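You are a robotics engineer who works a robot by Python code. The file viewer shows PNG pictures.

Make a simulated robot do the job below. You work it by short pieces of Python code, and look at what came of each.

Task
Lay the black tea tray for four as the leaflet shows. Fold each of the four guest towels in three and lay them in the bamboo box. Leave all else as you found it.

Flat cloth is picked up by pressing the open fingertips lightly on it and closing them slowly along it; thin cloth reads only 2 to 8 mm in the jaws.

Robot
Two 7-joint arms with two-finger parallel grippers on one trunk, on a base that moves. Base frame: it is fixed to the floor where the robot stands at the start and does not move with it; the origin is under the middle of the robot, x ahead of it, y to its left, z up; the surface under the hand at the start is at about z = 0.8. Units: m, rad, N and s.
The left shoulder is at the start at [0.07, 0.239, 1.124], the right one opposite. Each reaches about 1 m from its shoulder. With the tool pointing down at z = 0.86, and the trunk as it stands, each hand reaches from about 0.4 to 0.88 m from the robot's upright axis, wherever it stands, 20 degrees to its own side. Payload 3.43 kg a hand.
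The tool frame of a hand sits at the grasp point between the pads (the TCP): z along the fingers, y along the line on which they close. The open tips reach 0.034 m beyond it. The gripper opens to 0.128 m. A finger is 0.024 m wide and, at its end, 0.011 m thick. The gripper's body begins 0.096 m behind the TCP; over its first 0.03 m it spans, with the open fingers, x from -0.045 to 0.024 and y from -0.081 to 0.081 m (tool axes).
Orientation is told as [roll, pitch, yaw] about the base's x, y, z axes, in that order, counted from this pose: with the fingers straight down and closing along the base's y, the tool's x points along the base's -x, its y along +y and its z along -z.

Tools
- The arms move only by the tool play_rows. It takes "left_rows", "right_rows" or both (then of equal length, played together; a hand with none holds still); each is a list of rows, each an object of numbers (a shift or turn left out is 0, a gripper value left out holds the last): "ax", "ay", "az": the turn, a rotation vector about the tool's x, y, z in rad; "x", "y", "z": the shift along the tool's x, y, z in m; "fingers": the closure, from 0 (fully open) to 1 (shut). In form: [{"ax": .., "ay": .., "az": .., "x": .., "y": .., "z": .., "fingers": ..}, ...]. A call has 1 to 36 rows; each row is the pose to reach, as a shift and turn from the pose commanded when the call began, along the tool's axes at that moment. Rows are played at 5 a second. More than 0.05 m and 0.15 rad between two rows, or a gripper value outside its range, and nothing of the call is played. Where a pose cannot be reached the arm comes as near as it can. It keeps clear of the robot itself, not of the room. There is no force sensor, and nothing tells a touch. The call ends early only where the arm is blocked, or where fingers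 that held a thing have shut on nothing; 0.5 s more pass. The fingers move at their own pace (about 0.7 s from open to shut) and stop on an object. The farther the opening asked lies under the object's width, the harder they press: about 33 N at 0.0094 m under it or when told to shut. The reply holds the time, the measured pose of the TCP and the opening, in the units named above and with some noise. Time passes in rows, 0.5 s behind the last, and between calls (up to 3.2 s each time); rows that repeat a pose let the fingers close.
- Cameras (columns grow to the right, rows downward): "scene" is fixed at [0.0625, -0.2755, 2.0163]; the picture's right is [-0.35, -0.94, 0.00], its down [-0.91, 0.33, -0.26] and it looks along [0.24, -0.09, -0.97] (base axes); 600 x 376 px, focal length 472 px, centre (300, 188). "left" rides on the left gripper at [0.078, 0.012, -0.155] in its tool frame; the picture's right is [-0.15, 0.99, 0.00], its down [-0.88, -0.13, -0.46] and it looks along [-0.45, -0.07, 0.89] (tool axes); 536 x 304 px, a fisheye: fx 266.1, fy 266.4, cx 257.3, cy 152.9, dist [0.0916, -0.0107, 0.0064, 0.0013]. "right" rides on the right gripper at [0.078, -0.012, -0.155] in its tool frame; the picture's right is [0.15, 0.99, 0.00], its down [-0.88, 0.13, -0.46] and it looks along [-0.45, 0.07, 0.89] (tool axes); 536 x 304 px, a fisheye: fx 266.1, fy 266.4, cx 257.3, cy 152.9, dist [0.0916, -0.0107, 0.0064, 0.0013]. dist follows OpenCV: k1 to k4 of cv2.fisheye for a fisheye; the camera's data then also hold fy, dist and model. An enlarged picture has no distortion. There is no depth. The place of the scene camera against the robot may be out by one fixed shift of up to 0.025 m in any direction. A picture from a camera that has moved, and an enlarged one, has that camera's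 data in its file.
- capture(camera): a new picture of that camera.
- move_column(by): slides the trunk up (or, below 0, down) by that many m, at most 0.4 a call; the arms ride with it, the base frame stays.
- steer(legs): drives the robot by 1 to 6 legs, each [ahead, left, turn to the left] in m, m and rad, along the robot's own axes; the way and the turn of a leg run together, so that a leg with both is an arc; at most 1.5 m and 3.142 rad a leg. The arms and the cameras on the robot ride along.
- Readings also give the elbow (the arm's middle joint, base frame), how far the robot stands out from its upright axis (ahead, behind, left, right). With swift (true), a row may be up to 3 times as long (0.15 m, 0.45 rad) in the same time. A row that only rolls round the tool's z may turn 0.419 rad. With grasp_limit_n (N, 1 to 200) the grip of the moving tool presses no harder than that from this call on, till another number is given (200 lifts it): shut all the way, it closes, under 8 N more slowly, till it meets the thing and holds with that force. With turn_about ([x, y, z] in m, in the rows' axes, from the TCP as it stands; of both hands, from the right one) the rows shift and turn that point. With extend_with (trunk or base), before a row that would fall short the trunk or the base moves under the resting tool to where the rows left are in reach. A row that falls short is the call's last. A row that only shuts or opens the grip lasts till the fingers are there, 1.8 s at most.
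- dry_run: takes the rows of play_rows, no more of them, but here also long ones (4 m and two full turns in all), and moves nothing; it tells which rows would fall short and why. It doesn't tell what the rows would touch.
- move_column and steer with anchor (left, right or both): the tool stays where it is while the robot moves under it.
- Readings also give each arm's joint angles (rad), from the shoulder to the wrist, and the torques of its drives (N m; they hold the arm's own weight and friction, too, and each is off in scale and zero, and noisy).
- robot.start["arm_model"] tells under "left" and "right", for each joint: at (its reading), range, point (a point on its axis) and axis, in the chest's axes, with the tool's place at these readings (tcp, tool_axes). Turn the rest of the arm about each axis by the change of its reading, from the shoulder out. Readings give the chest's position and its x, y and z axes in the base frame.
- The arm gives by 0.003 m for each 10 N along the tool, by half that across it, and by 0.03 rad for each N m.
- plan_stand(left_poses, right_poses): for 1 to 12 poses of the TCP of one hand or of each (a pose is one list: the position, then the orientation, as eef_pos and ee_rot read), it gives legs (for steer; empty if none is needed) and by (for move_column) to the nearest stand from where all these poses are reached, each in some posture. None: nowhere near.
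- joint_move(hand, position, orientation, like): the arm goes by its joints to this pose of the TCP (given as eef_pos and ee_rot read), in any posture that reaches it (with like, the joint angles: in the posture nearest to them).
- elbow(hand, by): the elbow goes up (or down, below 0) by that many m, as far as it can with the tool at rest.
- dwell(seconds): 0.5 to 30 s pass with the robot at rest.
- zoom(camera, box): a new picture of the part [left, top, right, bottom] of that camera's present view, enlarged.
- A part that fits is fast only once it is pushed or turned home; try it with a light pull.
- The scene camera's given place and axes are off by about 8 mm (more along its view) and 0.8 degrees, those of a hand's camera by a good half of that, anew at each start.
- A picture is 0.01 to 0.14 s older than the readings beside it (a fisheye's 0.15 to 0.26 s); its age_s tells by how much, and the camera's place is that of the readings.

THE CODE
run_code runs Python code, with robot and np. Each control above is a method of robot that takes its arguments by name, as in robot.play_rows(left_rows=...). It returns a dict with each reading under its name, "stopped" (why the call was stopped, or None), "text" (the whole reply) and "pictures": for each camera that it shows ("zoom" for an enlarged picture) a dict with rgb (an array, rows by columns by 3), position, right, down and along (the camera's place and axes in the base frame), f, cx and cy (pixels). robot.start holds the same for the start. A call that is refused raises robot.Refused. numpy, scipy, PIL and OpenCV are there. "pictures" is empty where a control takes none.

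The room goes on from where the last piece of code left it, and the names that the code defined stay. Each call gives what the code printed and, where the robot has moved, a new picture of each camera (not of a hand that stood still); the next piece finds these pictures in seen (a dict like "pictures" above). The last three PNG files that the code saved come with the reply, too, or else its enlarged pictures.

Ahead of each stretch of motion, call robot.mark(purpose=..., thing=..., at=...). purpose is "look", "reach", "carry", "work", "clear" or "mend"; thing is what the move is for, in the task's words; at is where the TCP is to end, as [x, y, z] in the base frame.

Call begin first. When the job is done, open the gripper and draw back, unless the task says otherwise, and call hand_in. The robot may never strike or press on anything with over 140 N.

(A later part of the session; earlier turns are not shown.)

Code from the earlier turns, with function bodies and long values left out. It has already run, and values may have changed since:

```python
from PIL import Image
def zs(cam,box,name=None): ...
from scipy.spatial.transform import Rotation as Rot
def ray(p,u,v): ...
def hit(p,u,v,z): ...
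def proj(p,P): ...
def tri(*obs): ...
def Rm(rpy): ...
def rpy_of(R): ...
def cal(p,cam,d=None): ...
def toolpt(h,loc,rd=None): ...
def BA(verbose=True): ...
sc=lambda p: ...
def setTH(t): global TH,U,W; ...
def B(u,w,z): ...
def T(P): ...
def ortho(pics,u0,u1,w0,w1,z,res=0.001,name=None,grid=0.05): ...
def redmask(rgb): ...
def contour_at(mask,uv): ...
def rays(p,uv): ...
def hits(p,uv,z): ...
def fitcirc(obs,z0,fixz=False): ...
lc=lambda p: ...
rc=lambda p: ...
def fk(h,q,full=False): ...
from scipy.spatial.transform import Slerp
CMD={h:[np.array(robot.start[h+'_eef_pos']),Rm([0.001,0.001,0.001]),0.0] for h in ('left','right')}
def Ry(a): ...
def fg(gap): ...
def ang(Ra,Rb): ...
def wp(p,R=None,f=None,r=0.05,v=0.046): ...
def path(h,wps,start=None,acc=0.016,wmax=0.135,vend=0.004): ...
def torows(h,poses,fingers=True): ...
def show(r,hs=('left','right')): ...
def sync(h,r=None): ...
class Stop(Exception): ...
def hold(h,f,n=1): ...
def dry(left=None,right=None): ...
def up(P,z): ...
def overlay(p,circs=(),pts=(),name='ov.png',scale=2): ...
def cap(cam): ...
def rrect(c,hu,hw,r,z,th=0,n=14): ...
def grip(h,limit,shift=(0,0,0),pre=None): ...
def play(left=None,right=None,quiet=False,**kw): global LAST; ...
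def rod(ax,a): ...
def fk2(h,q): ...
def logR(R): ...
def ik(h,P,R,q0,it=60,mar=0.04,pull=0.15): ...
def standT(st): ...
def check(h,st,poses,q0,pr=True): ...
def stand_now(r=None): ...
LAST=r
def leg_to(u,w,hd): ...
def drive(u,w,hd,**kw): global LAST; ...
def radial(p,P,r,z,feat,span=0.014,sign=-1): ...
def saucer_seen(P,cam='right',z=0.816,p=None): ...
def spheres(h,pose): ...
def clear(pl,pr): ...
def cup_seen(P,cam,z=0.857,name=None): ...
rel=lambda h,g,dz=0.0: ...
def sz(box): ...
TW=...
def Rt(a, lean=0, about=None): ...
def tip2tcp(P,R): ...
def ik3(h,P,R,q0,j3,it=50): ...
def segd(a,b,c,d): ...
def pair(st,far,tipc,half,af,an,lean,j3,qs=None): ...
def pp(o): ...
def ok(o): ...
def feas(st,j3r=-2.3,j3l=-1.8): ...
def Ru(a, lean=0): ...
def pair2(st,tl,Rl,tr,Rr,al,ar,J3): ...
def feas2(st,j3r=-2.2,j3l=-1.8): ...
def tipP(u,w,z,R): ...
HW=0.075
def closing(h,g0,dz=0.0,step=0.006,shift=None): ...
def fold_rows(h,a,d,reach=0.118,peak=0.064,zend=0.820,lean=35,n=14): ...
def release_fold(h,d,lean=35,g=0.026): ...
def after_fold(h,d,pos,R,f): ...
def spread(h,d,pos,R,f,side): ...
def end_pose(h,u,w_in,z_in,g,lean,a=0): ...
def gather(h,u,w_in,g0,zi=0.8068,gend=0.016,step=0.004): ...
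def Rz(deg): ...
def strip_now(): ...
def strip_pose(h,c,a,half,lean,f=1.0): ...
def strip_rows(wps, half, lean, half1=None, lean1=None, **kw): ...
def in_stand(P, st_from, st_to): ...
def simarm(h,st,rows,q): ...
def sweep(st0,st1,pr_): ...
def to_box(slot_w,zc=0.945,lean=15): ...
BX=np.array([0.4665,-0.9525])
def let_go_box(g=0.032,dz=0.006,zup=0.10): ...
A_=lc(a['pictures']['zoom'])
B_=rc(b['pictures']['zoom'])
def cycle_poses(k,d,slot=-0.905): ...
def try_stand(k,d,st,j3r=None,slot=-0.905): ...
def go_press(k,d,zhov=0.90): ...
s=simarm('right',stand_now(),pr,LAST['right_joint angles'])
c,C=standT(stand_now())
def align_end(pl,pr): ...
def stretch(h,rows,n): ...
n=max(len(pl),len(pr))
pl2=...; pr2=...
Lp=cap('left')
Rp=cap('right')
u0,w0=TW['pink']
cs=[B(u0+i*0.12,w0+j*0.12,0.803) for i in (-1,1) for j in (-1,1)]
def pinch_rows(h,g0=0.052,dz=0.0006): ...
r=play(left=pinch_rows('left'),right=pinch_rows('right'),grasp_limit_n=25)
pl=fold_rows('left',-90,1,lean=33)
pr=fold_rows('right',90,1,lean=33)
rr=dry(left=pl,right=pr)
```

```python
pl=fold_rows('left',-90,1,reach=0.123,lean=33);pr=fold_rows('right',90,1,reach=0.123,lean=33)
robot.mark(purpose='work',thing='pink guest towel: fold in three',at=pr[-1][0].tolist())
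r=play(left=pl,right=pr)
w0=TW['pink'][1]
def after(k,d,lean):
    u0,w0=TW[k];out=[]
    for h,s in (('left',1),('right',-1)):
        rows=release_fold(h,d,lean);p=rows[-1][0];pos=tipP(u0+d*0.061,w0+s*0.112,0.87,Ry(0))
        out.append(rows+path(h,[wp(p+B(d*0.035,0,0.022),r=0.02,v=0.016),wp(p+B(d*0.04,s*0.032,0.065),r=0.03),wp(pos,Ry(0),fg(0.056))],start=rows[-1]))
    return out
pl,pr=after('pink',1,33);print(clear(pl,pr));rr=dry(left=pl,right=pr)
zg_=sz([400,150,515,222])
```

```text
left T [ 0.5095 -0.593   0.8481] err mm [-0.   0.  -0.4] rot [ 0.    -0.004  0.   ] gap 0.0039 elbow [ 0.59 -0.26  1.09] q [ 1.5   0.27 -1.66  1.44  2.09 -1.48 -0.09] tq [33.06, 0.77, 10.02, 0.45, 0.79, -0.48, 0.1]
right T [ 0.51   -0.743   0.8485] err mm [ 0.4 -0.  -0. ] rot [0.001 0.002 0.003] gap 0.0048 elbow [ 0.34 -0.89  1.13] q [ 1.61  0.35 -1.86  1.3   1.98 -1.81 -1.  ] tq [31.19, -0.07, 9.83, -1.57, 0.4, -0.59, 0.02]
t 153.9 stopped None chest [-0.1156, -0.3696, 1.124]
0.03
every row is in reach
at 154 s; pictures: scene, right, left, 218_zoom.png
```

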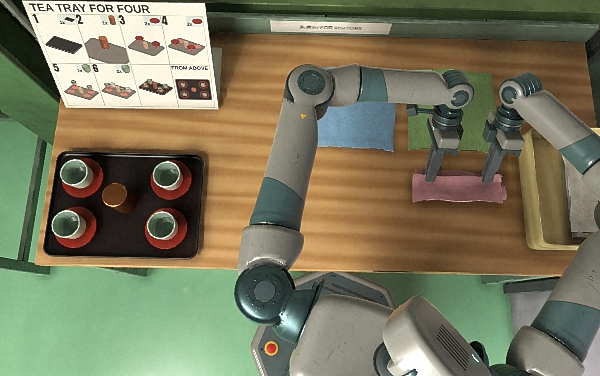

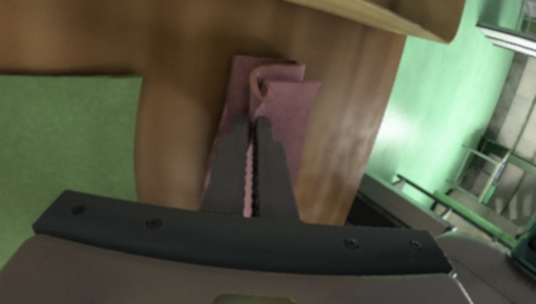

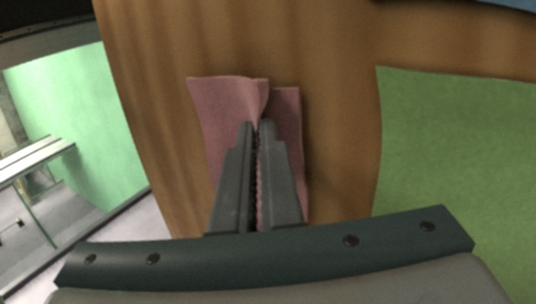

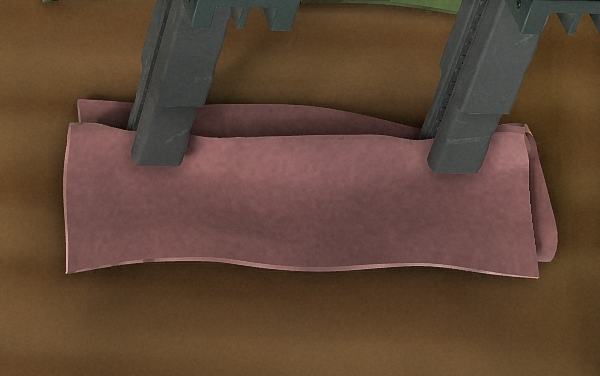

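```python
print('far edge',T(hit(zg_,78,100,0.803)),T(hit(zg_,290,105,0.803)),T(hit(zg_,524,124,0.803)))
print('crease2',T(hit(zg_,551,261,0.808)),'A edge',T(hit(zg_,66,273,0.818)),T(hit(zg_,539,277,0.818)),T(hit(zg_,280,269,0.818)))
print('apex',T(hit(zg_,300,136,0.83)),T(hit(zg_,80,123,0.83)))
a=robot.zoom(camera='right',box=[200,20,340,160]);b=robot.zoom(camera='left',box=[180,30,320,170])
```

```text
far edge [ 0.522 -0.558  0.803] [ 0.522  -0.6676  0.803 ] [ 0.5148 -0.7882  0.803 ]
crease2 [ 0.4413 -0.7935  0.808 ] A edge [ 0.4268 -0.5443  0.818 ] [ 0.4304 -0.7821  0.818 ] [ 0.4314 -0.652   0.818 ]
apex [ 0.4976 -0.6621  0.83  ] [ 0.5016 -0.5514  0.83  ]
at 154 s; pictures: 220_zoom.png, 221_zoom.png
```

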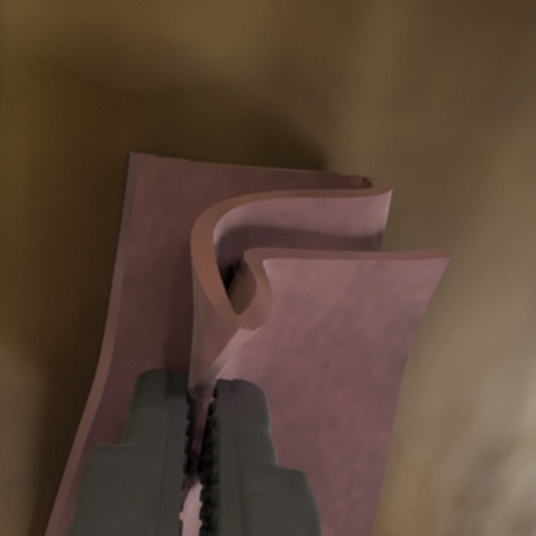

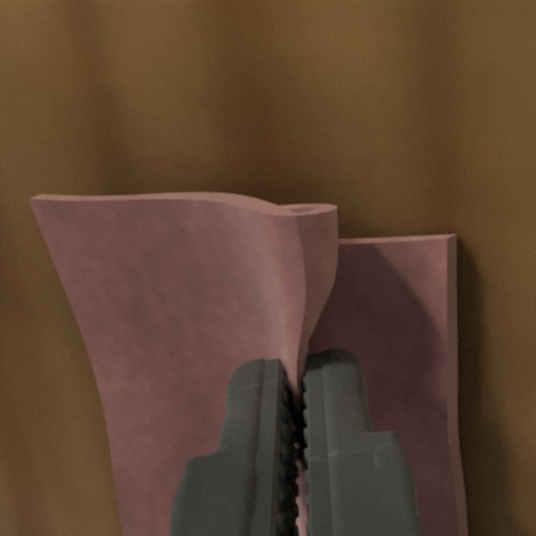

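```python
def after(k,d,lean,uc=None,wo=0.108):
    u0,w0=TW[k];out=[]
    for h,s in (('left',1),('right',-1)):
        rows=release_fold(h,d,lean);p=rows[-1][0];pos=tipP(u0+d*0.064 if uc is None else uc,w0+s*wo,0.87,Ry(0))
        out.append(rows+path(h,[wp(p+B(d*0.035,0,0.022),r=0.02,v=0.016),wp(p+B(d*0.04,s*0.032,0.065),r=0.03),wp(pos,Ry(0),fg(0.056))],start=rows[-1]))
    return out
pl,pr=after('pink',1,33);print(clear(pl,pr));rr=dry(left=pl,right=pr);assert 'every row' in rr['text']
robot.mark(purpose='clear',thing='pink guest towel: let go of the crease, come round to its ends',at=pr[-1][0].tolist())
r=play(left=pl,right=pr)
def look_strip(k,d):
    global A_,B_
    u0,w0=TW[k];uc=u0+d*0.06
    A_=lc(robot.zoom(camera='left',box=[130,20,340,190])['pictures']['zoom']);B_=rc(robot.zoom(camera='right',box=[170,20,380,190])['pictures']['zoom'])
    ortho([A_],uc-0.07,uc+0.07,w0+0.02,w0+0.16,0.812,0.00025,'a.png',0.01);ortho([B_],uc-0.07,uc+0.07,w0-0.16,w0-0.02,0.812,0.00025,'b.png',0.01)
    Image.fromarray(np.hstack([np.array(Image.open('a.png'))[:560,:560],np.array(Image.open('b.png'))[:560,:560]])).save('c.png')
    import os;os.remove('a.png');os.remove('b.png')
look_strip('pink',1)
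```

```text
0.03
every row is in reach
left T [ 0.4717 -0.56    0.9034] err mm [-0.3 -0.  -0.6] rot [ 0.002 -0.004  0.   ] gap 0.0549 elbow [ 0.56 -0.26  1.28] q [ 1.96  0.23 -1.99  1.99  1.81 -1.14  1.99] tq [28.45, 1.53, 8.96, -1.77, 0.07, -0.16, 0.07]
right T [ 0.4712 -0.7769  0.9042] err mm [-0.8 -0.9  0.2] rot [-0.003 -0.002 -0.002] gap 0.0557 elbow [ 0.22 -0.98  1.26] q [ 2.    0.65 -2.12  1.94  1.79 -1.2   0.79] tq [24.38, -5.24, 10.75, -3.23, 0.36, -0.13, 0.02]
t 159.2 stopped None chest [-0.1168, -0.3695, 1.1246]
at 159 s; pictures: scene, right, left, c.png
```

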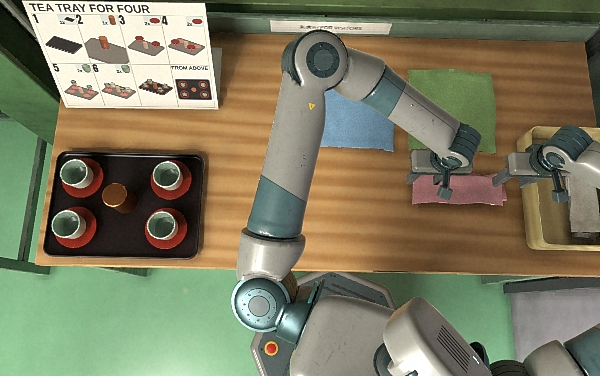

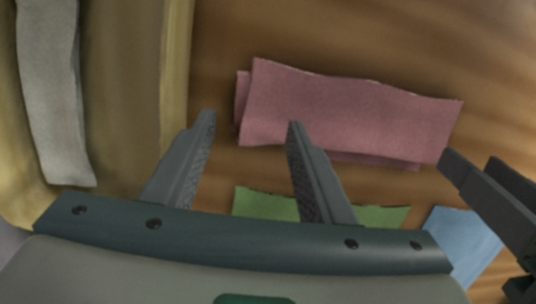

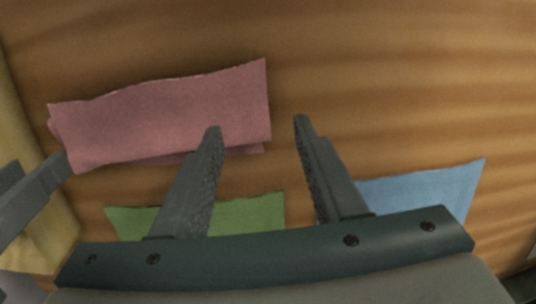

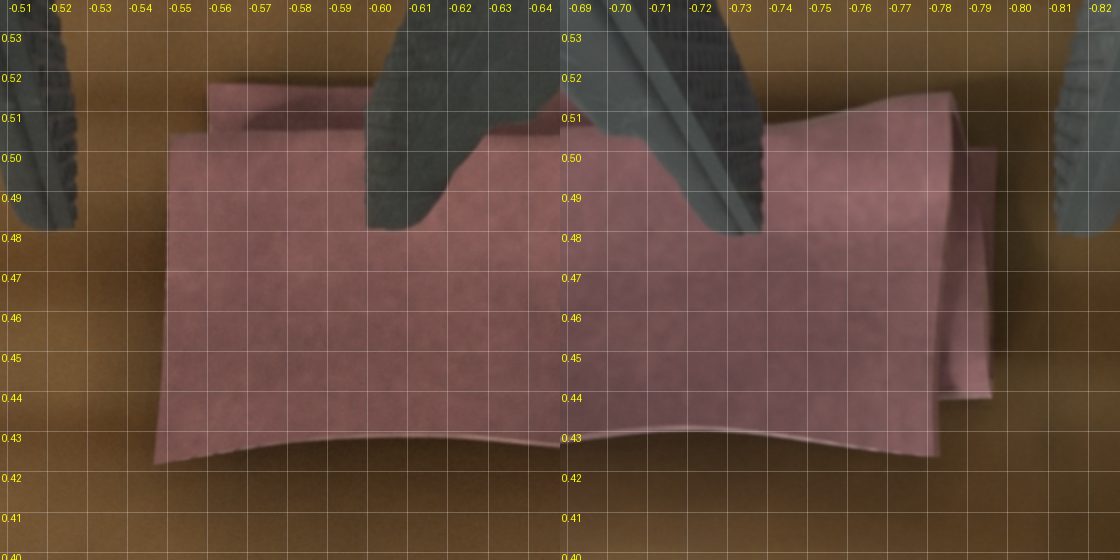

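```python
def leang(g): return float(np.clip(np.degrees(np.arcsin(0.0088/(g+0.011))),7,15))
def gather(h,u,w_in,g0,zi=0.8068,gend=0.016,step=0.004):
    out=[end_pose(h,u,w_in,zi,g,leang(g)) for g in np.linspace(g0,gend,int(np.ceil((g0-gend)/step))+1)[1:]]
    out.append((out[-1][0],out[-1][1],1.0));return out
def take_ends(EP,name,limit=12):
    P={h:end_pose(h,EP[h][0],EP[h][1],0.8068,EP[h][2],leang(EP[h][2])) for h in EP}
    pl,pr=[path(h,[wp(P[h][0]+[0,0,0.035],P[h][1],P[h][2],r=0.02,v=0.03),wp(P[h][0],v=0.012)],vend=0.002) for h in ('left','right')]
    gl,gr=gather('left',*EP['left']),gather('right',*EP['right'])
    rr=dry(left=pl+gl,right=pr+gr);assert 'every row' in rr['text'] and clear(pl,pr)>0.01 and clear(gl,gr)>0.01
    robot.mark(purpose='reach',thing='folded %s guest towel, at both ends'%name,at=P['right'][0].tolist())
    r=play(left=pl,right=pr)
    for h,s in (('left',1),('right',-1)): print(h,'outer corner',T(toolpt(h,[0,s*(r[h+'_finger_gap']/2+0.011),0.034],r)))
    global pre_l,pre_r
    pre_l=robot.zoom(camera='left',box=[170,40,340,190])['pictures']['zoom'];pre_r=robot.zoom(camera='right',box=[170,40,340,190])['pictures']['zoom']
    robot.mark(purpose='work',thing='folded %s guest towel: grip all layers at both ends'%name,at=gr[-1][0].tolist())
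    r=play(left=gl,right=gr,grasp_limit_n=limit)
    a=robot.zoom(camera='left',box=[170,40,340,190])['pictures']['zoom'];b=robot.zoom(camera='right',box=[170,40,340,190])['pictures']['zoom']
    Image.fromarray(np.vstack([np.hstack([pre_l['rgb'],pre_r['rgb']]),np.hstack([a['rgb'],b['rgb']])])).save('c.png')
    return r
r=take_ends({'left':(0.471,-0.602,0.060),'right':(0.470,-0.748,0.056)},'pink')
```

```text
every row is in reach
left T [ 0.4709 -0.568   0.8389] err mm [-0.1 -0.   2.1] rot [-0.003 -0.004  0.   ] gap 0.0599 elbow [ 0.58 -0.26  1.23] q [ 1.86  0.26 -2.06  2.04  1.57 -0.97  2.1 ] tq [26.47, 0.9, 6.96, -0.09, 0.17, -0.19, 0.14]
right T [ 0.47   -0.7796  0.8392] err mm [0.  0.6 2.4] rot [0.    0.002 0.001] gap 0.0557 elbow [ 0.22 -0.99  1.21] q [ 1.86  0.71 -2.13  1.9   1.78 -1.08  0.69] tq [22.31, -3.72, 9.16, -1.46, 0.17, 0.05, -0.02]
t 161.1 stopped None chest [-0.1174, -0.3688, 1.1244]
left outer corner [ 0.4711 -0.5317  0.8   ]
right outer corner [ 0.47   -0.8137  0.8004]
left T [ 0.4709 -0.5857  0.8395] err mm [-0.1 -0.3  1.9] rot [-0.004 -0.003 -0.005] gap 0.0154 elbow [ 0.58 -0.24  1.22] q [ 1.83  0.3  -2.05  2.07  1.44 -0.88  2.16] tq [25.15, 0.92, 5.7, -0.81, 0.19, -0.61, 0.08]
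right T [ 0.4698 -0.7646  0.8399] err mm [-0.2 -0.1  2.3] rot [ 0.    -0.005 -0.002] gap 0.014 elbow [ 0.2  -1.    1.19] q [ 1.81  0.75 -2.07  1.88  1.87 -1.04  0.61] tq [21.88, -3.43, 8.79, -1.06, 0.34, -0.08, -0.02]
t 165.7 stopped None chest [-0.1174, -0.3687, 1.1256]
at 166 s; pictures: scene, right, left, c.png
```

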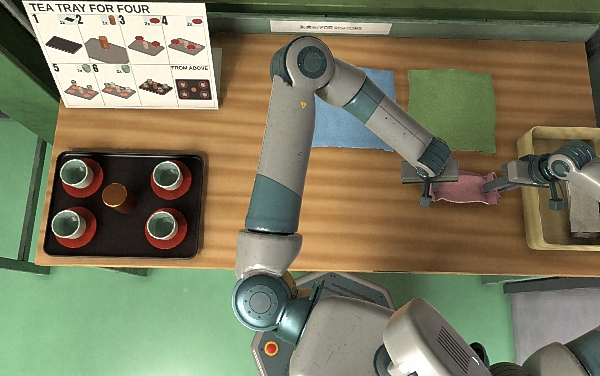

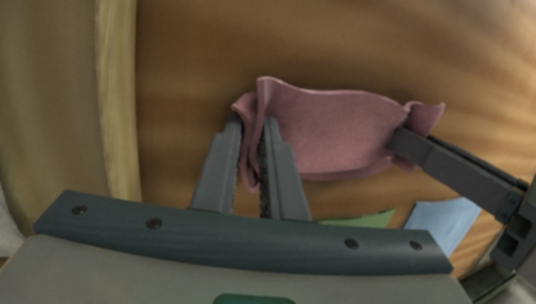

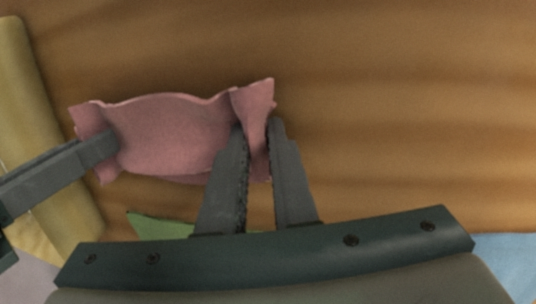

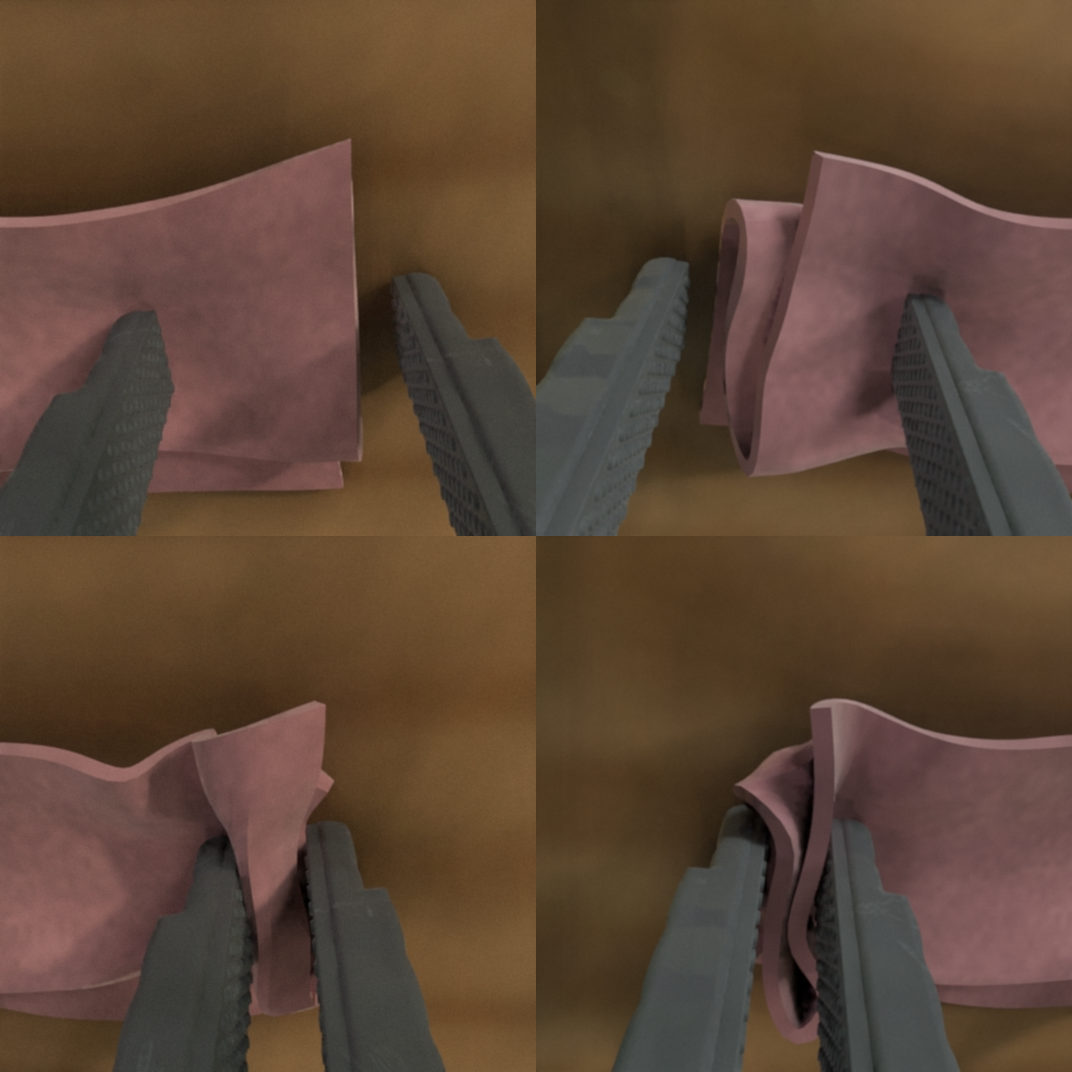

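```python
SB=(0.02,-0.415,-59.5)
robot.mark(purpose='carry',thing='folded pink guest towel to the bamboo box',at=B(BX[0]-0.09,-0.905,0.978).tolist())
r=to_box(-0.905)
print([T(x) if i==0 else x for i,x in enumerate(strip_now())])
a=robot.zoom(camera='left',box=[40,30,370,230]);b=robot.zoom(camera='right',box=[150,30,470,230])
```

```text
every row is in reach
left T [ 0.7426 -0.4323  0.9782] err mm [-0.1  0.9  0.4] rot [ 0.001 -0.002  0.001] gap 0.0109 elbow [ 0.59 -0.12  1.21] q [ 1.81  0.59 -1.78  1.28  2.04 -1.52  0.13] tq [33.46, -2.12, 9.71, -1.71, 0.22, -0.19, 0.14]
right T [ 0.6028 -0.544   0.9782] err mm [0.2 0.7 0.4] rot [-0.002 -0.002 -0.001] gap 0.0101 elbow [ 0.33 -0.81  1.33] q [ 2.1   0.18 -2.07  1.69  2.   -0.91  1.85] tq [27.25, 4.1, 9.47, -4.81, 0.28, -0.1, 0.01]
t 170.7 stopped None chest [-0.115, -0.3683, 1.1255]
elbow sweep -0.94524928953096
leg [ 0.022 -0.023 -0.673]
[  0.022  -0.415 -60.545   1.126] None []
left T [ 0.5494 -0.9121  0.9781] err mm [0. 0. 0.] rot [0. 0. 0.] gap 0.0084 elbow [ 0.63 -0.57  1.21] q [ 1.81  0.59 -1.78  1.28  2.04 -1.52  0.13] tq [32.77, -1.3, 9.29, -2.22, 0.02, -0.1, -0.02]
right T [ 0.3711 -0.9096  0.9782] err mm [0. 0. 0.] rot [0. 0. 0.] gap 0.0101 elbow [-0.01 -0.95  1.33] q [ 2.1   0.18 -2.07  1.69  2.   -0.91  1.85] tq [26.84, 3.94, 8.9, -5.58, 0.32, -0.3, 0.01]
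t 173.1 stopped None chest [-0.1263, -0.4, 1.1255]
[array([ 0.4602, -0.9108,  0.9453]), np.float64(-90.7701280238598), np.float64(0.08030706897283109)]
at 173 s; pictures: scene, right, left, 238_zoom.png, 239_zoom.png
```

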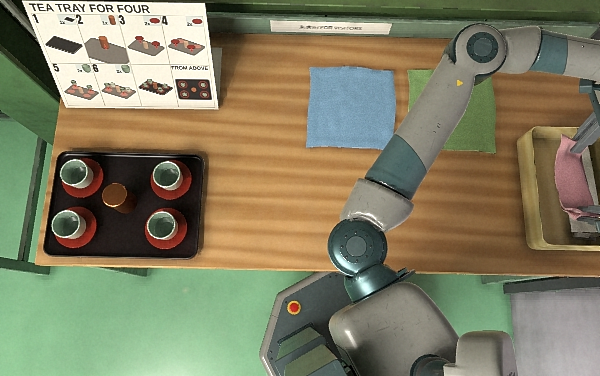

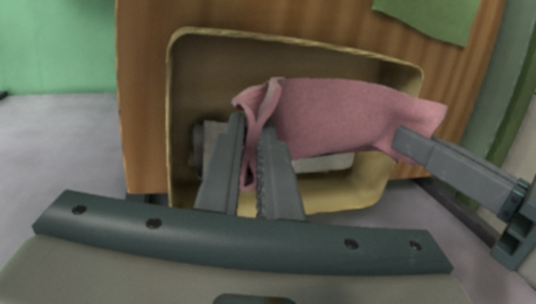

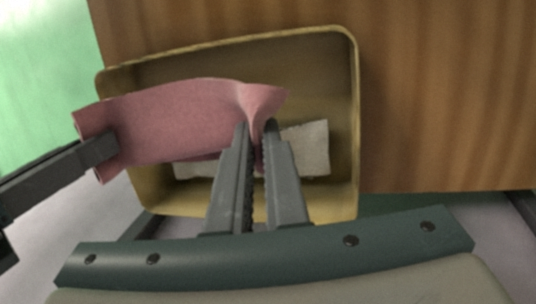

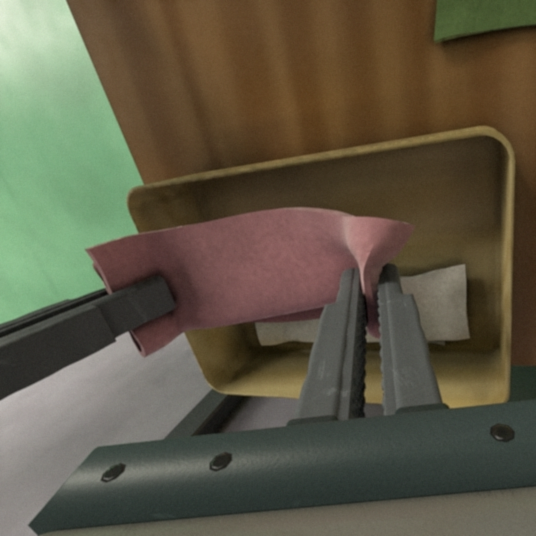

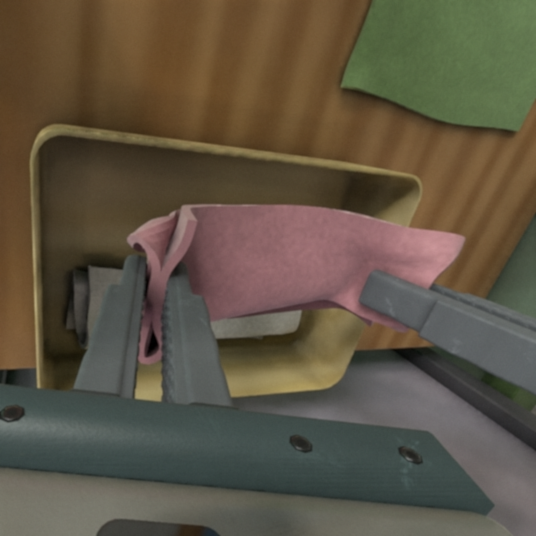

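```python
def lower(slot,z,lean1=9,du=0.0):
    c0,a0,half=strip_now();tg=B(BX[0]+du,slot,z)
    pl,pr=strip_rows([(up(tg,0.915),-90,0.02,0.025),(tg,-90,0.02,0.02)],half,15,half+0.001,lean1,acc=0.01,vend=0.003)
    rr=dry(left=pl,right=pr);assert 'every row' in rr['text'] and clear(pl,pr)>0.015
    return pl,pr
pl,pr=lower(-0.903,0.822)
robot.mark(purpose='carry',thing='folded pink guest towel into the bamboo box',at=pr[-1][0].tolist())
r=play(left=pl,right=pr)
a=robot.zoom(camera='left',box=[40,30,370,230]);b=robot.zoom(camera='right',box=[150,30,470,230]);zb=sz([500,120,600,255])
```

```text
every row is in reach
left T [ 0.5523 -0.9033  0.8565] err mm [-0.8 -0.3  0.9] rot [ 0.003  0.001 -0.004] gap 0.0084 elbow [ 0.63 -0.57  1.16] q [ 1.68  0.61 -1.85  1.39  1.85 -1.34  0.2 ] tq [31.39, 0.27, 8.79, -1.18, -0.49, -0.21, 0.07]
right T [ 0.3798 -0.9033  0.856 ] err mm [-0.1 -0.3  0.4] rot [ 0.    -0.004 -0.004] gap 0.0101 elbow [ 0.05 -0.95  1.26] q [ 1.92  0.06 -2.17  1.61  1.9  -0.87  1.88] tq [27.48, 3.88, 8.47, -3.95, 0.38, -0.46, 0.02]
t 175.3 stopped None chest [-0.1268, -0.4001, 1.1258]
at 175 s; pictures: scene, right, left, 243_zoom.png, 244_zoom.png, 245_zoom.png
```

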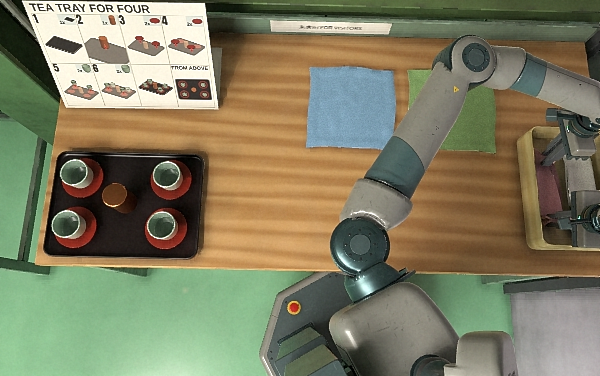

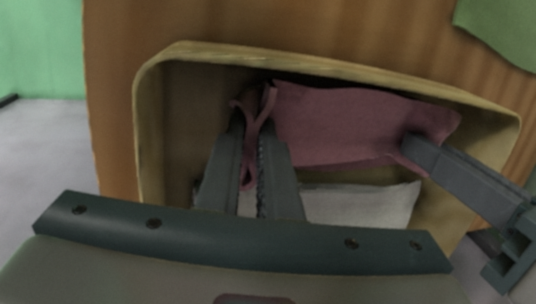

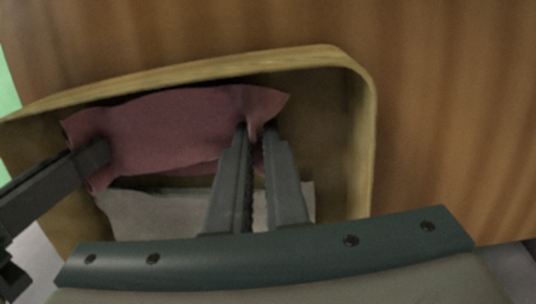

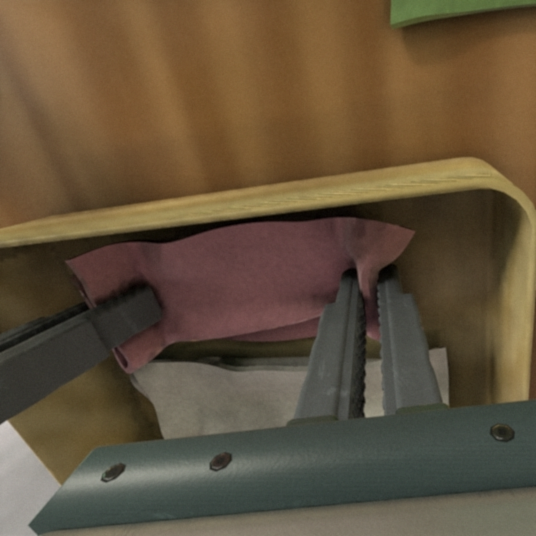

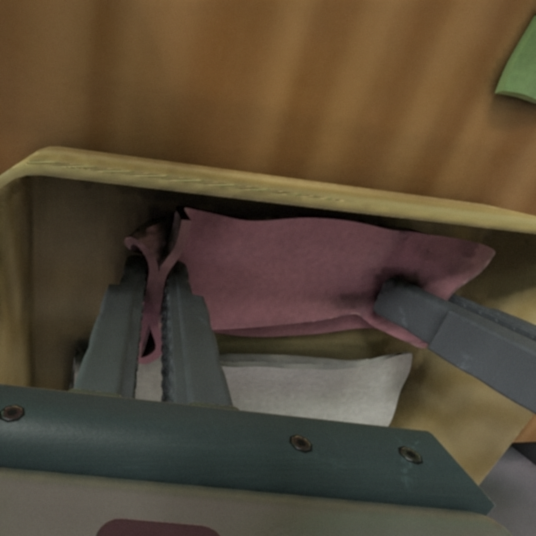

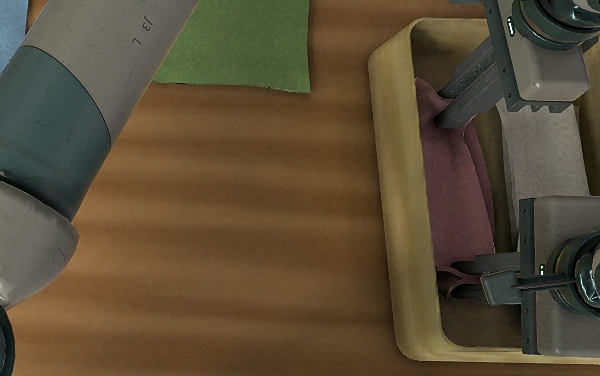

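```python
pl,pr=let_go_box(g=0.036,dz=0.006)
robot.mark(purpose='clear',thing='folded pink guest towel',at=pr[-1][0].tolist())
r=play(left=pl,right=pr)
a=robot.zoom(camera='left',box=[90,20,370,200]);b=robot.zoom(camera='right',box=[150,20,430,200]);zb=sz([500,120,600,255])
```

```text
left T [ 0.5785 -0.9032  0.9551] err mm [-0.4 -0.2 -0.5] rot [ 0.001 -0.003 -0.003] gap 0.0364 elbow [ 0.63 -0.56  1.2 ] q [ 1.8   0.62 -1.8   1.32  1.92 -1.5   0.14] tq [33.11, -1.77, 9.73, -1.48, 0.33, -0.23, 0.11]
right T [ 0.354  -0.9035  0.9553] err mm [-0.9 -0.5 -0.3] rot [ 0.003 -0.001 -0.002] gap 0.0361 elbow [ 0.   -0.94  1.32] q [ 2.08  0.15 -2.09  1.68  2.03 -0.98  1.83] tq [27.51, 3.8, 9.91, -5.43, 0.3, -0.06, -0.09]
t 177.6 stopped None chest [-0.127, -0.4003, 1.1253]
at 178 s; pictures: scene, right, left, 248_zoom.png, 249_zoom.png, 250_zoom.png
```

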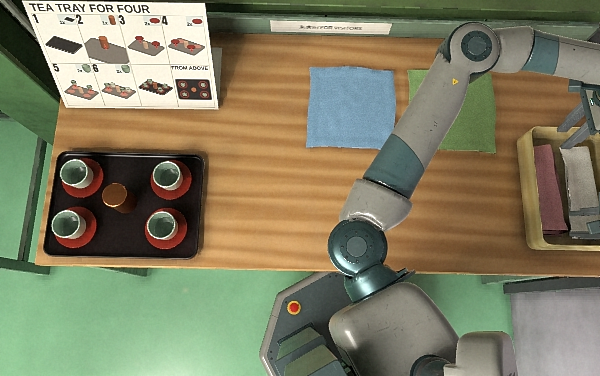

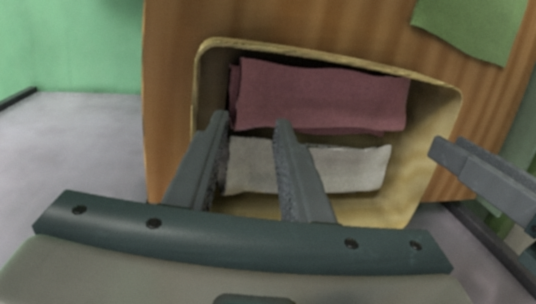

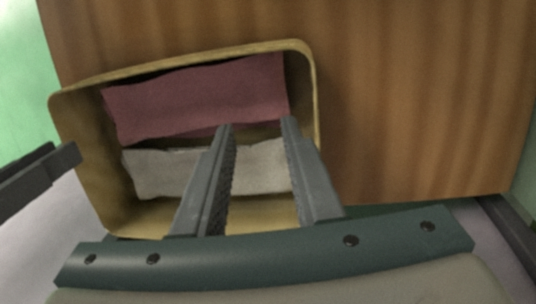

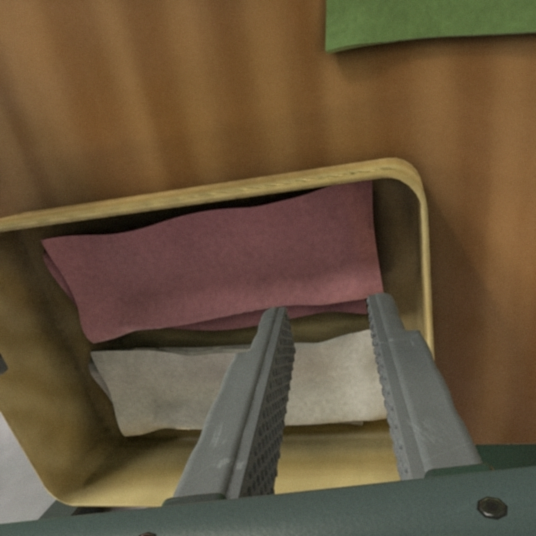

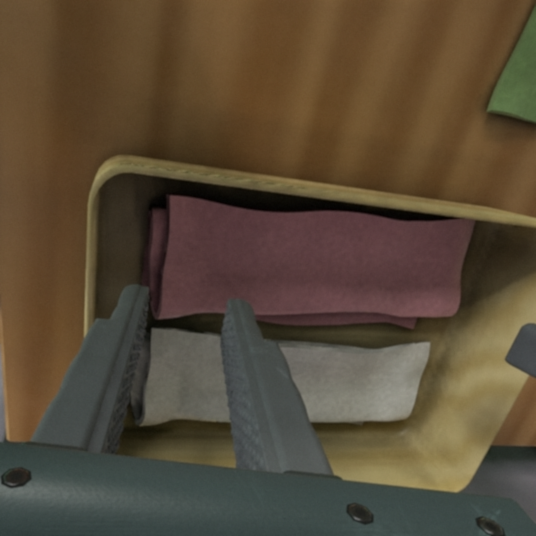

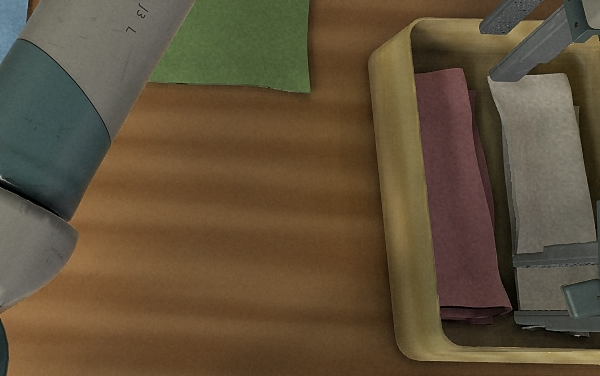

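```python
try_stand('green',-1,(0.04,-0.42,-13),slot=-0.997)
def approach(k,d):
    pl,pr=go_press(k,d)
    n=max(len(pl),len(pr));opts=[(stretch('left',pl,n),stretch('right',pr,n)),align_end(pl,pr)]
    print([clear(*o) for o in opts]);pl2,pr2=opts[0] if clear(*opts[0])>0.02 else opts[1]
    s=simarm('right',stand_now(),pr2,LAST['right_joint angles']);c,C=standT(stand_now());m=np.array([T(c+C@x[2]) for x in s])[:,1].min();print('elbow',m)
    rr=dry(left=pl2,right=pr2);assert clear(pl2,pr2)>0.02 and 'every row' in rr['text'] and m>-1.035
    robot.mark(purpose='reach',thing='%s guest towel, at its first third'%k,at=pr2[-1][0].tolist())
    r=play(left=pl2,right=pr2)
    u0,w0=TW[k];cs=[B(u0+i*0.12,w0+j*0.12,0.803) for i in (-1,1) for j in (-1,1)]
    overlay(cap('left'),[],cs,'a.png',1);overlay(cap('right'),[],cs,'b.png',1);return r
robot.mark(purpose='reach',thing='green guest towel',at=B(0.62,-0.51,0.955).tolist())
r=drive(0.04,-0.422,-13)
r=approach('green',-1)
```

```text
green -1 (0.04, -0.42, -13) None  | l e 0.000 marg j6 0.31 j4min 0.69 | r e 0.000 marg j4 0.21 j4min 1.07 elb -1.028 sweep -0.982
leg [0.019 0.005 0.83 ]
[  0.037  -0.423 -11.959   1.125] None []
left T [ 0.7733 -0.3282  0.9556] err mm [0. 0. 0.] rot [0. 0. 0.] gap 0.0364 elbow [ 0.55 -0.06  1.2 ] q [ 1.8   0.62 -1.8   1.32  1.93 -1.5   0.15] tq [32.84, -1.22, 9.45, -1.08, 0.1, -0.23, 0.06]
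right T [ 0.6249 -0.4965  0.9553] err mm [0. 0. 0.] rot [0. 0. 0.] gap 0.0361 elbow [ 0.42 -0.78  1.32] q [ 2.08  0.15 -2.09  1.68  2.03 -0.98  1.83] tq [26.94, 2.49, 9.74, -5.39, 0.22, 0.03, 0.0]
t 180.3 stopped None chest [-0.1092, -0.4102, 1.1253]
[0.015, 0.03]
elbow -0.8829014256557172
every row is in reach
left T [ 0.738  -0.5941  0.8377] err mm [ 0.  -1.1  2.4] rot [-0.001 -0.002  0.002] gap 0.0496 elbow [ 0.57 -0.3   1.13] q [ 1.61  0.06 -1.81  1.03  1.72 -1.38 -0.4 ] tq [31.33, -0.27, 6.69, -1.23, 0.04, -0.07, 0.08]
right T [ 0.738  -0.7441  0.8382] err mm [-0.  -1.1  2.9] rot [-0.001 -0.007  0.001] gap 0.051 elbow [ 0.43 -0.88  1.15] q [ 1.67  0.36 -1.92  1.14  1.78 -1.31 -1.05] tq [28.49, -1.3, 8.15, -2.29, 0.42, -0.24, -0.09]
t 185.9 stopped None chest [-0.1105, -0.4111, 1.1252]
at 186 s; pictures: scene, right, left, a.png, b.png
```

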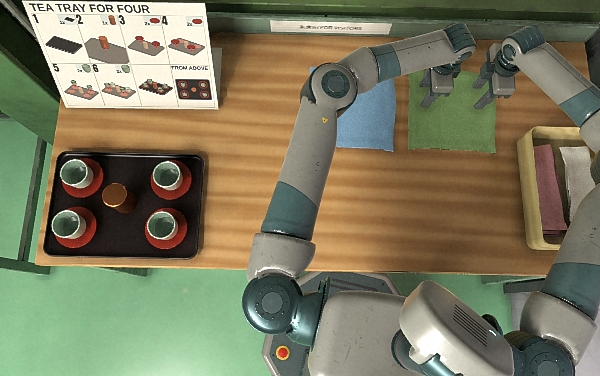

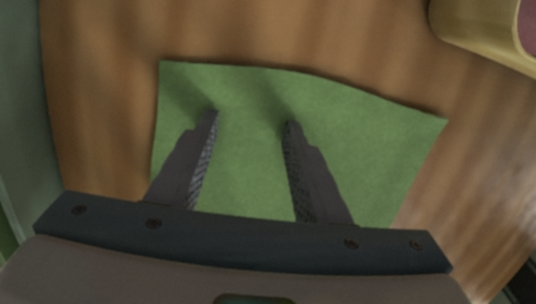

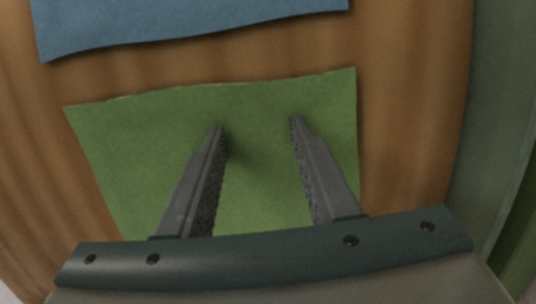

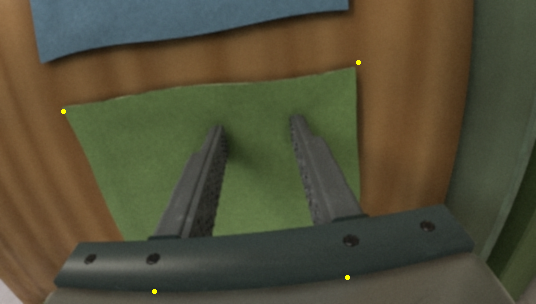

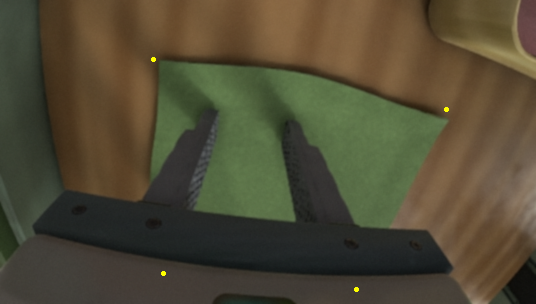

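```python
robot.mark(purpose='work',thing='green guest towel: pinch the first crease',at=CMD['right'][0].tolist())
r=play(left=closing('left',0.052,0.0004,0.0075),right=closing('right',0.052,0.0006,0.0075),grasp_limit_n=25)
def fold_rows(h,a,d,reach=0.118,peak=0.064,zend=0.820,lean=35,n=14,dw=0.0):
    t0=T(CMD[h][0]+0.034*CMD[h][1][:,2]);out=[]
    for i in range(1,n+1):
        t=i/n;t=0.5*t+0.5*(3*t*t-2*t**3)
        x=reach*t;z=0.803+(zend-0.803)*t+(peak-(zend-0.803)*0.55)*np.sin(np.pi*t**1.15)**1.15
        ln=lean*np.clip((t-0.3)/0.7,0,1)**1.2;R=Ru(a,d*ln)
        out.append((tipP(t0[0]+d*x,t0[1]+dw*t,z,R),R,1.0))
    return out
pl=fold_rows('left',-90,-1,reach=0.122,lean=33,dw=0.004);pr=fold_rows('right',90,-1,reach=0.122,lean=33,dw=0.004);rr=dry(left=pl,right=pr)
s=simarm('right',stand_now(),pr,LAST['right_joint angles']);c,C=standT(stand_now());print(np.array([T(c+C@x[2]) for x in s])[-1])
```

```text
left T [ 0.7374 -0.5952  0.8382] err mm [-0.6 -2.2  2.5] rot [ 0.    -0.005  0.   ] gap 0.0059 elbow [ 0.57 -0.3   1.13] q [ 1.61  0.05 -1.81  1.04  1.72 -1.38 -0.39] tq [32.44, 1.36, 6.0, -0.43, 0.06, -0.23, 0.17]
right T [ 0.7382 -0.744   0.8383] err mm [ 0.2 -1.   2.4] rot [ 0.    -0.005 -0.001] gap 0.0042 elbow [ 0.43 -0.88  1.15] q [ 1.66  0.36 -1.92  1.13  1.78 -1.32 -1.05] tq [29.62, 1.16, 7.95, -2.21, 0.17, -0.32, 0.0]
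t 198.8 stopped None chest [-0.1102, -0.4111, 1.1251]
every row is in reach
[ 0.3085 -1.0122  1.1647]
at 199 s; pictures: scene, right, left
```

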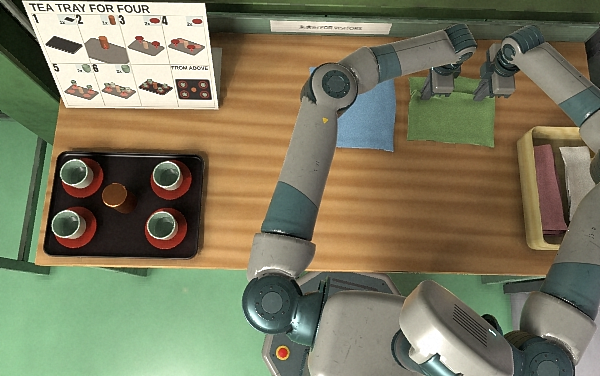

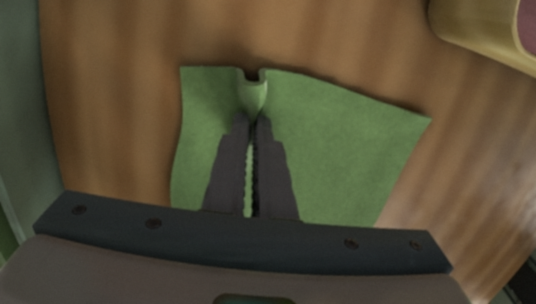

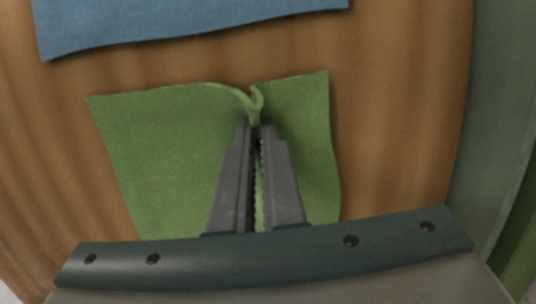

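```python
robot.mark(purpose='work',thing='green guest towel: fold in three',at=pr[-1][0].tolist())
r=play(left=pl,right=pr)
def elbow_min(pr):
    s=simarm('right',stand_now(),pr,LAST['right_joint angles']);c,C=standT(stand_now());E=np.array([T(c+C@x[2]) for x in s]);return E[E[:,1].argmin()]
pl,pr=after('green',-1,33);print(clear(pl,pr),elbow_min(pr));rr=dry(left=pl,right=pr)
a=robot.zoom(camera='right',box=[170,20,340,190]);b=robot.zoom(camera='left',box=[170,20,340,190])
```

```text
left T [ 0.5975 -0.5888  0.848 ] err mm [ 0.   0.2 -0.5] rot [0.001 0.002 0.   ] gap 0.005 elbow [ 0.57 -0.3   1.2 ] q [ 1.79  0.04 -2.02  1.92  1.11 -1.39  0.63] tq [28.52, 2.39, 8.01, -1.13, -0.11, -0.73, 0.08]
right T [ 0.5977 -0.7388  0.8483] err mm [ 0.3  0.2 -0.2] rot [-0.002  0.001  0.   ] gap 0.0042 elbow [ 0.31 -1.02  1.16] q [ 1.72  0.79 -2.01  2.17  0.86 -1.08 -0.16] tq [22.43, -1.63, 10.17, -1.13, -0.33, -0.24, -0.03]
t 203.0 stopped None chest [-0.1111, -0.4116, 1.1254]
0.011 [ 0.2647 -1.0358  1.1984]
every row is in reach
at 203 s; pictures: scene, right, left, 263_zoom.png, 264_zoom.png
```

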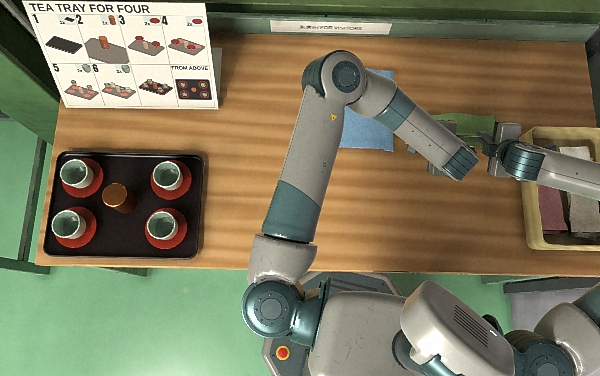

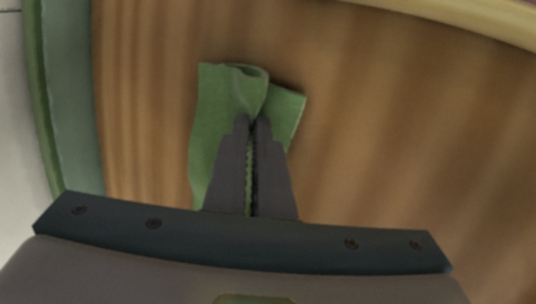

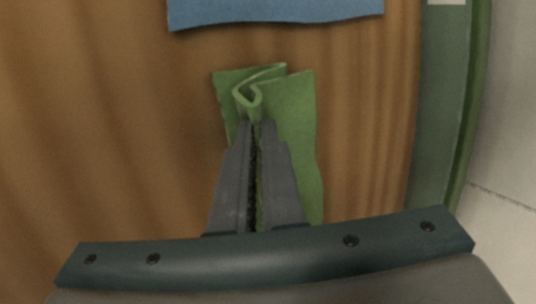

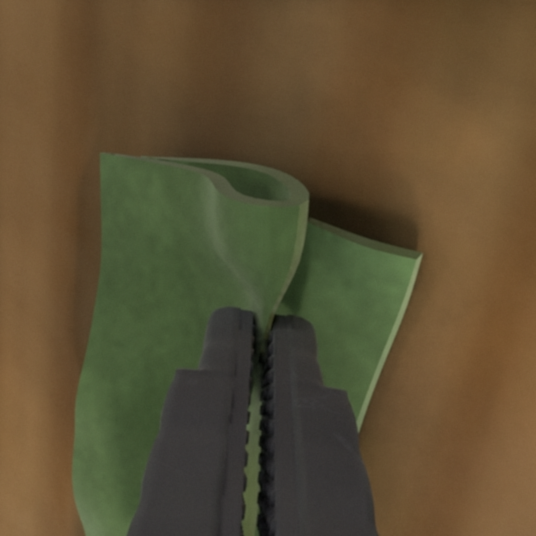

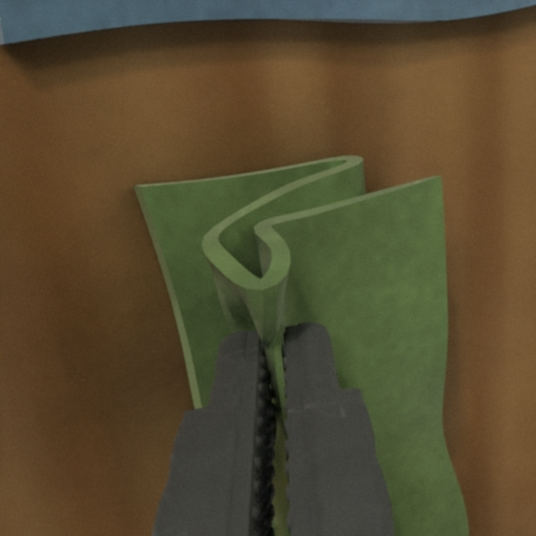

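```python
Ar=rc(a['pictures']['zoom']);Bl=lc(b['pictures']['zoom'])
print('left: C edge',T(hit(Bl,136,186,0.803)),'crease2',T(hit(Bl,363,160,0.807)),'A edge',T(hit(Bl,440,177,0.815)),'B bulge',T(hit(Bl,203,245,0.814)),'apex',T(hit(Bl,262,290,0.83)))
print('right: C edge',T(hit(Ar,421,255,0.803)),'A edge',T(hit(Ar,101,153,0.815)),'apex',T(hit(Ar,308,198,0.822)))
print(T(toolpt('left',[0,0,0.034],r)))
zg_=sz([400,95,515,167]);ortho([zg_],0.55,0.73,-0.83,-0.5,0.81,0.0004,'a.png',0.02);
```

```text
left: C edge [ 0.5947 -0.5379  0.803 ] crease2 [ 0.6607 -0.5447  0.807 ] A edge [ 0.6815 -0.5532  0.815 ] B bulge [ 0.6042 -0.5532  0.814 ] apex [ 0.6097 -0.5633  0.83  ]
right: C edge [ 0.5852 -0.7711  0.803 ] A edge [ 0.6816 -0.7767  0.815 ] apex [ 0.609  -0.7812  0.822 ]
[ 0.616  -0.5888  0.8194]
at 203 s; pictures: a.png
```

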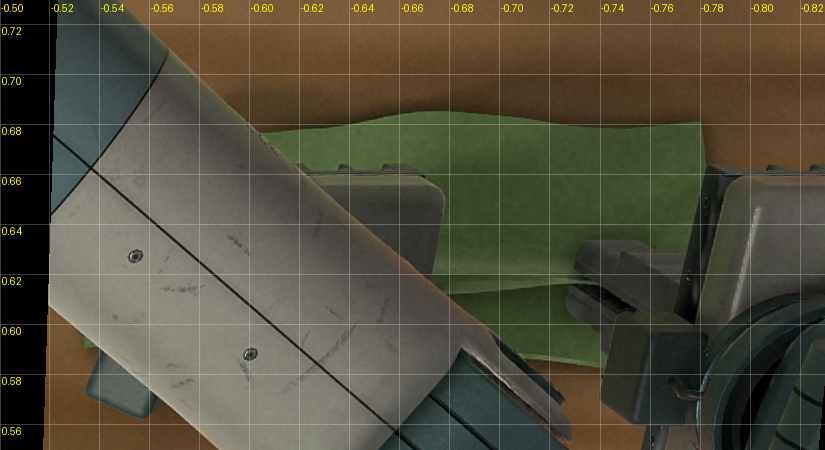

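```python
def after2(k,d,lean,extra=0.0,uc=None,wo=0.11,dwc=0.0):
    u0,w0=TW[k];out=[]
    for h,s in (('left',1),('right',-1)):
        p,R,_=CMD[h];rows=[];a=-90*s
        if extra: rows=[(p+U*d*extra*t,R,1.0) for t in (0.3,0.7,1.0)];p=rows[-1][0]
        l=np.radians(lean);g=0.026;sft=(g-0.004)/2;p1=p+B(-d*sft*np.cos(l)*0.6,0,sft*np.sin(l))
        rows+=[(p+(p1-p)*0.6,R,fg(g)),(p1,R,fg(g))];t=T(p1+0.034*R[:,2])
        R1=Ru(a,d*lean*0.7);R2=Ru(a*0.9,d*lean*0.2)
        pos=tipP(u0+d*0.064 if uc is None else uc,w0+dwc+s*wo,0.87,Ry(0))
        out.append(rows+path(h,[wp(tipP(t[0]+d*0.033,t[1],t[2]+0.022,R1),R1,r=0.02,v=0.016),wp(tipP(t[0]+d*0.025,w0+dwc+s*0.11,0.885,R2),R2,r=0.03),wp(pos,Ry(0),fg(0.056))],start=rows[-1]))
    return out
pl,pr=after2('green',-1,33,0.012,uc=0.63,dwc=0.006);print(clear(pl,pr),elbow_min(pr),len(pl),len(pr));rr=dry(left=pl,right=pr)
if 'every row' in rr['text'] and clear(pl,pr)>0.015 and elbow_min(pr)[1]>-1.032:
    robot.mark(purpose='work',thing='green guest towel: finish the fold, let go, come round to its ends',at=pr[-1][0].tolist())
    r=play(left=pl,right=pr)
    look_strip('green',-1)
```

```text
0.03 [ 0.3021 -1.0174  1.16  ] 25 25
every row is in reach
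left T [ 0.6305 -0.5513  0.9034] err mm [ 0.5  0.7 -0.6] rot [-0.001 -0.002  0.   ] gap 0.0571 elbow [ 0.58 -0.22  1.21] q [ 1.8   0.23 -1.86  1.6   1.79 -1.33  1.52] tq [31.64, 1.11, 9.79, -1.74, 0.01, -0.07, 0.15]
right T [ 0.6304 -0.772   0.9041] err mm [ 0.4 -0.   0.1] rot [-0.003 -0.001  0.003] gap 0.0571 elbow [ 0.36 -0.96  1.23] q [ 1.9   0.6  -2.04  1.62  1.83 -1.29  0.71] tq [28.36, -4.11, 10.67, -3.02, 0.16, -0.14, -0.05]
t 208.6 stopped None chest [-0.1102, -0.4115, 1.1246]
at 209 s; pictures: scene, right, left, c.png
```

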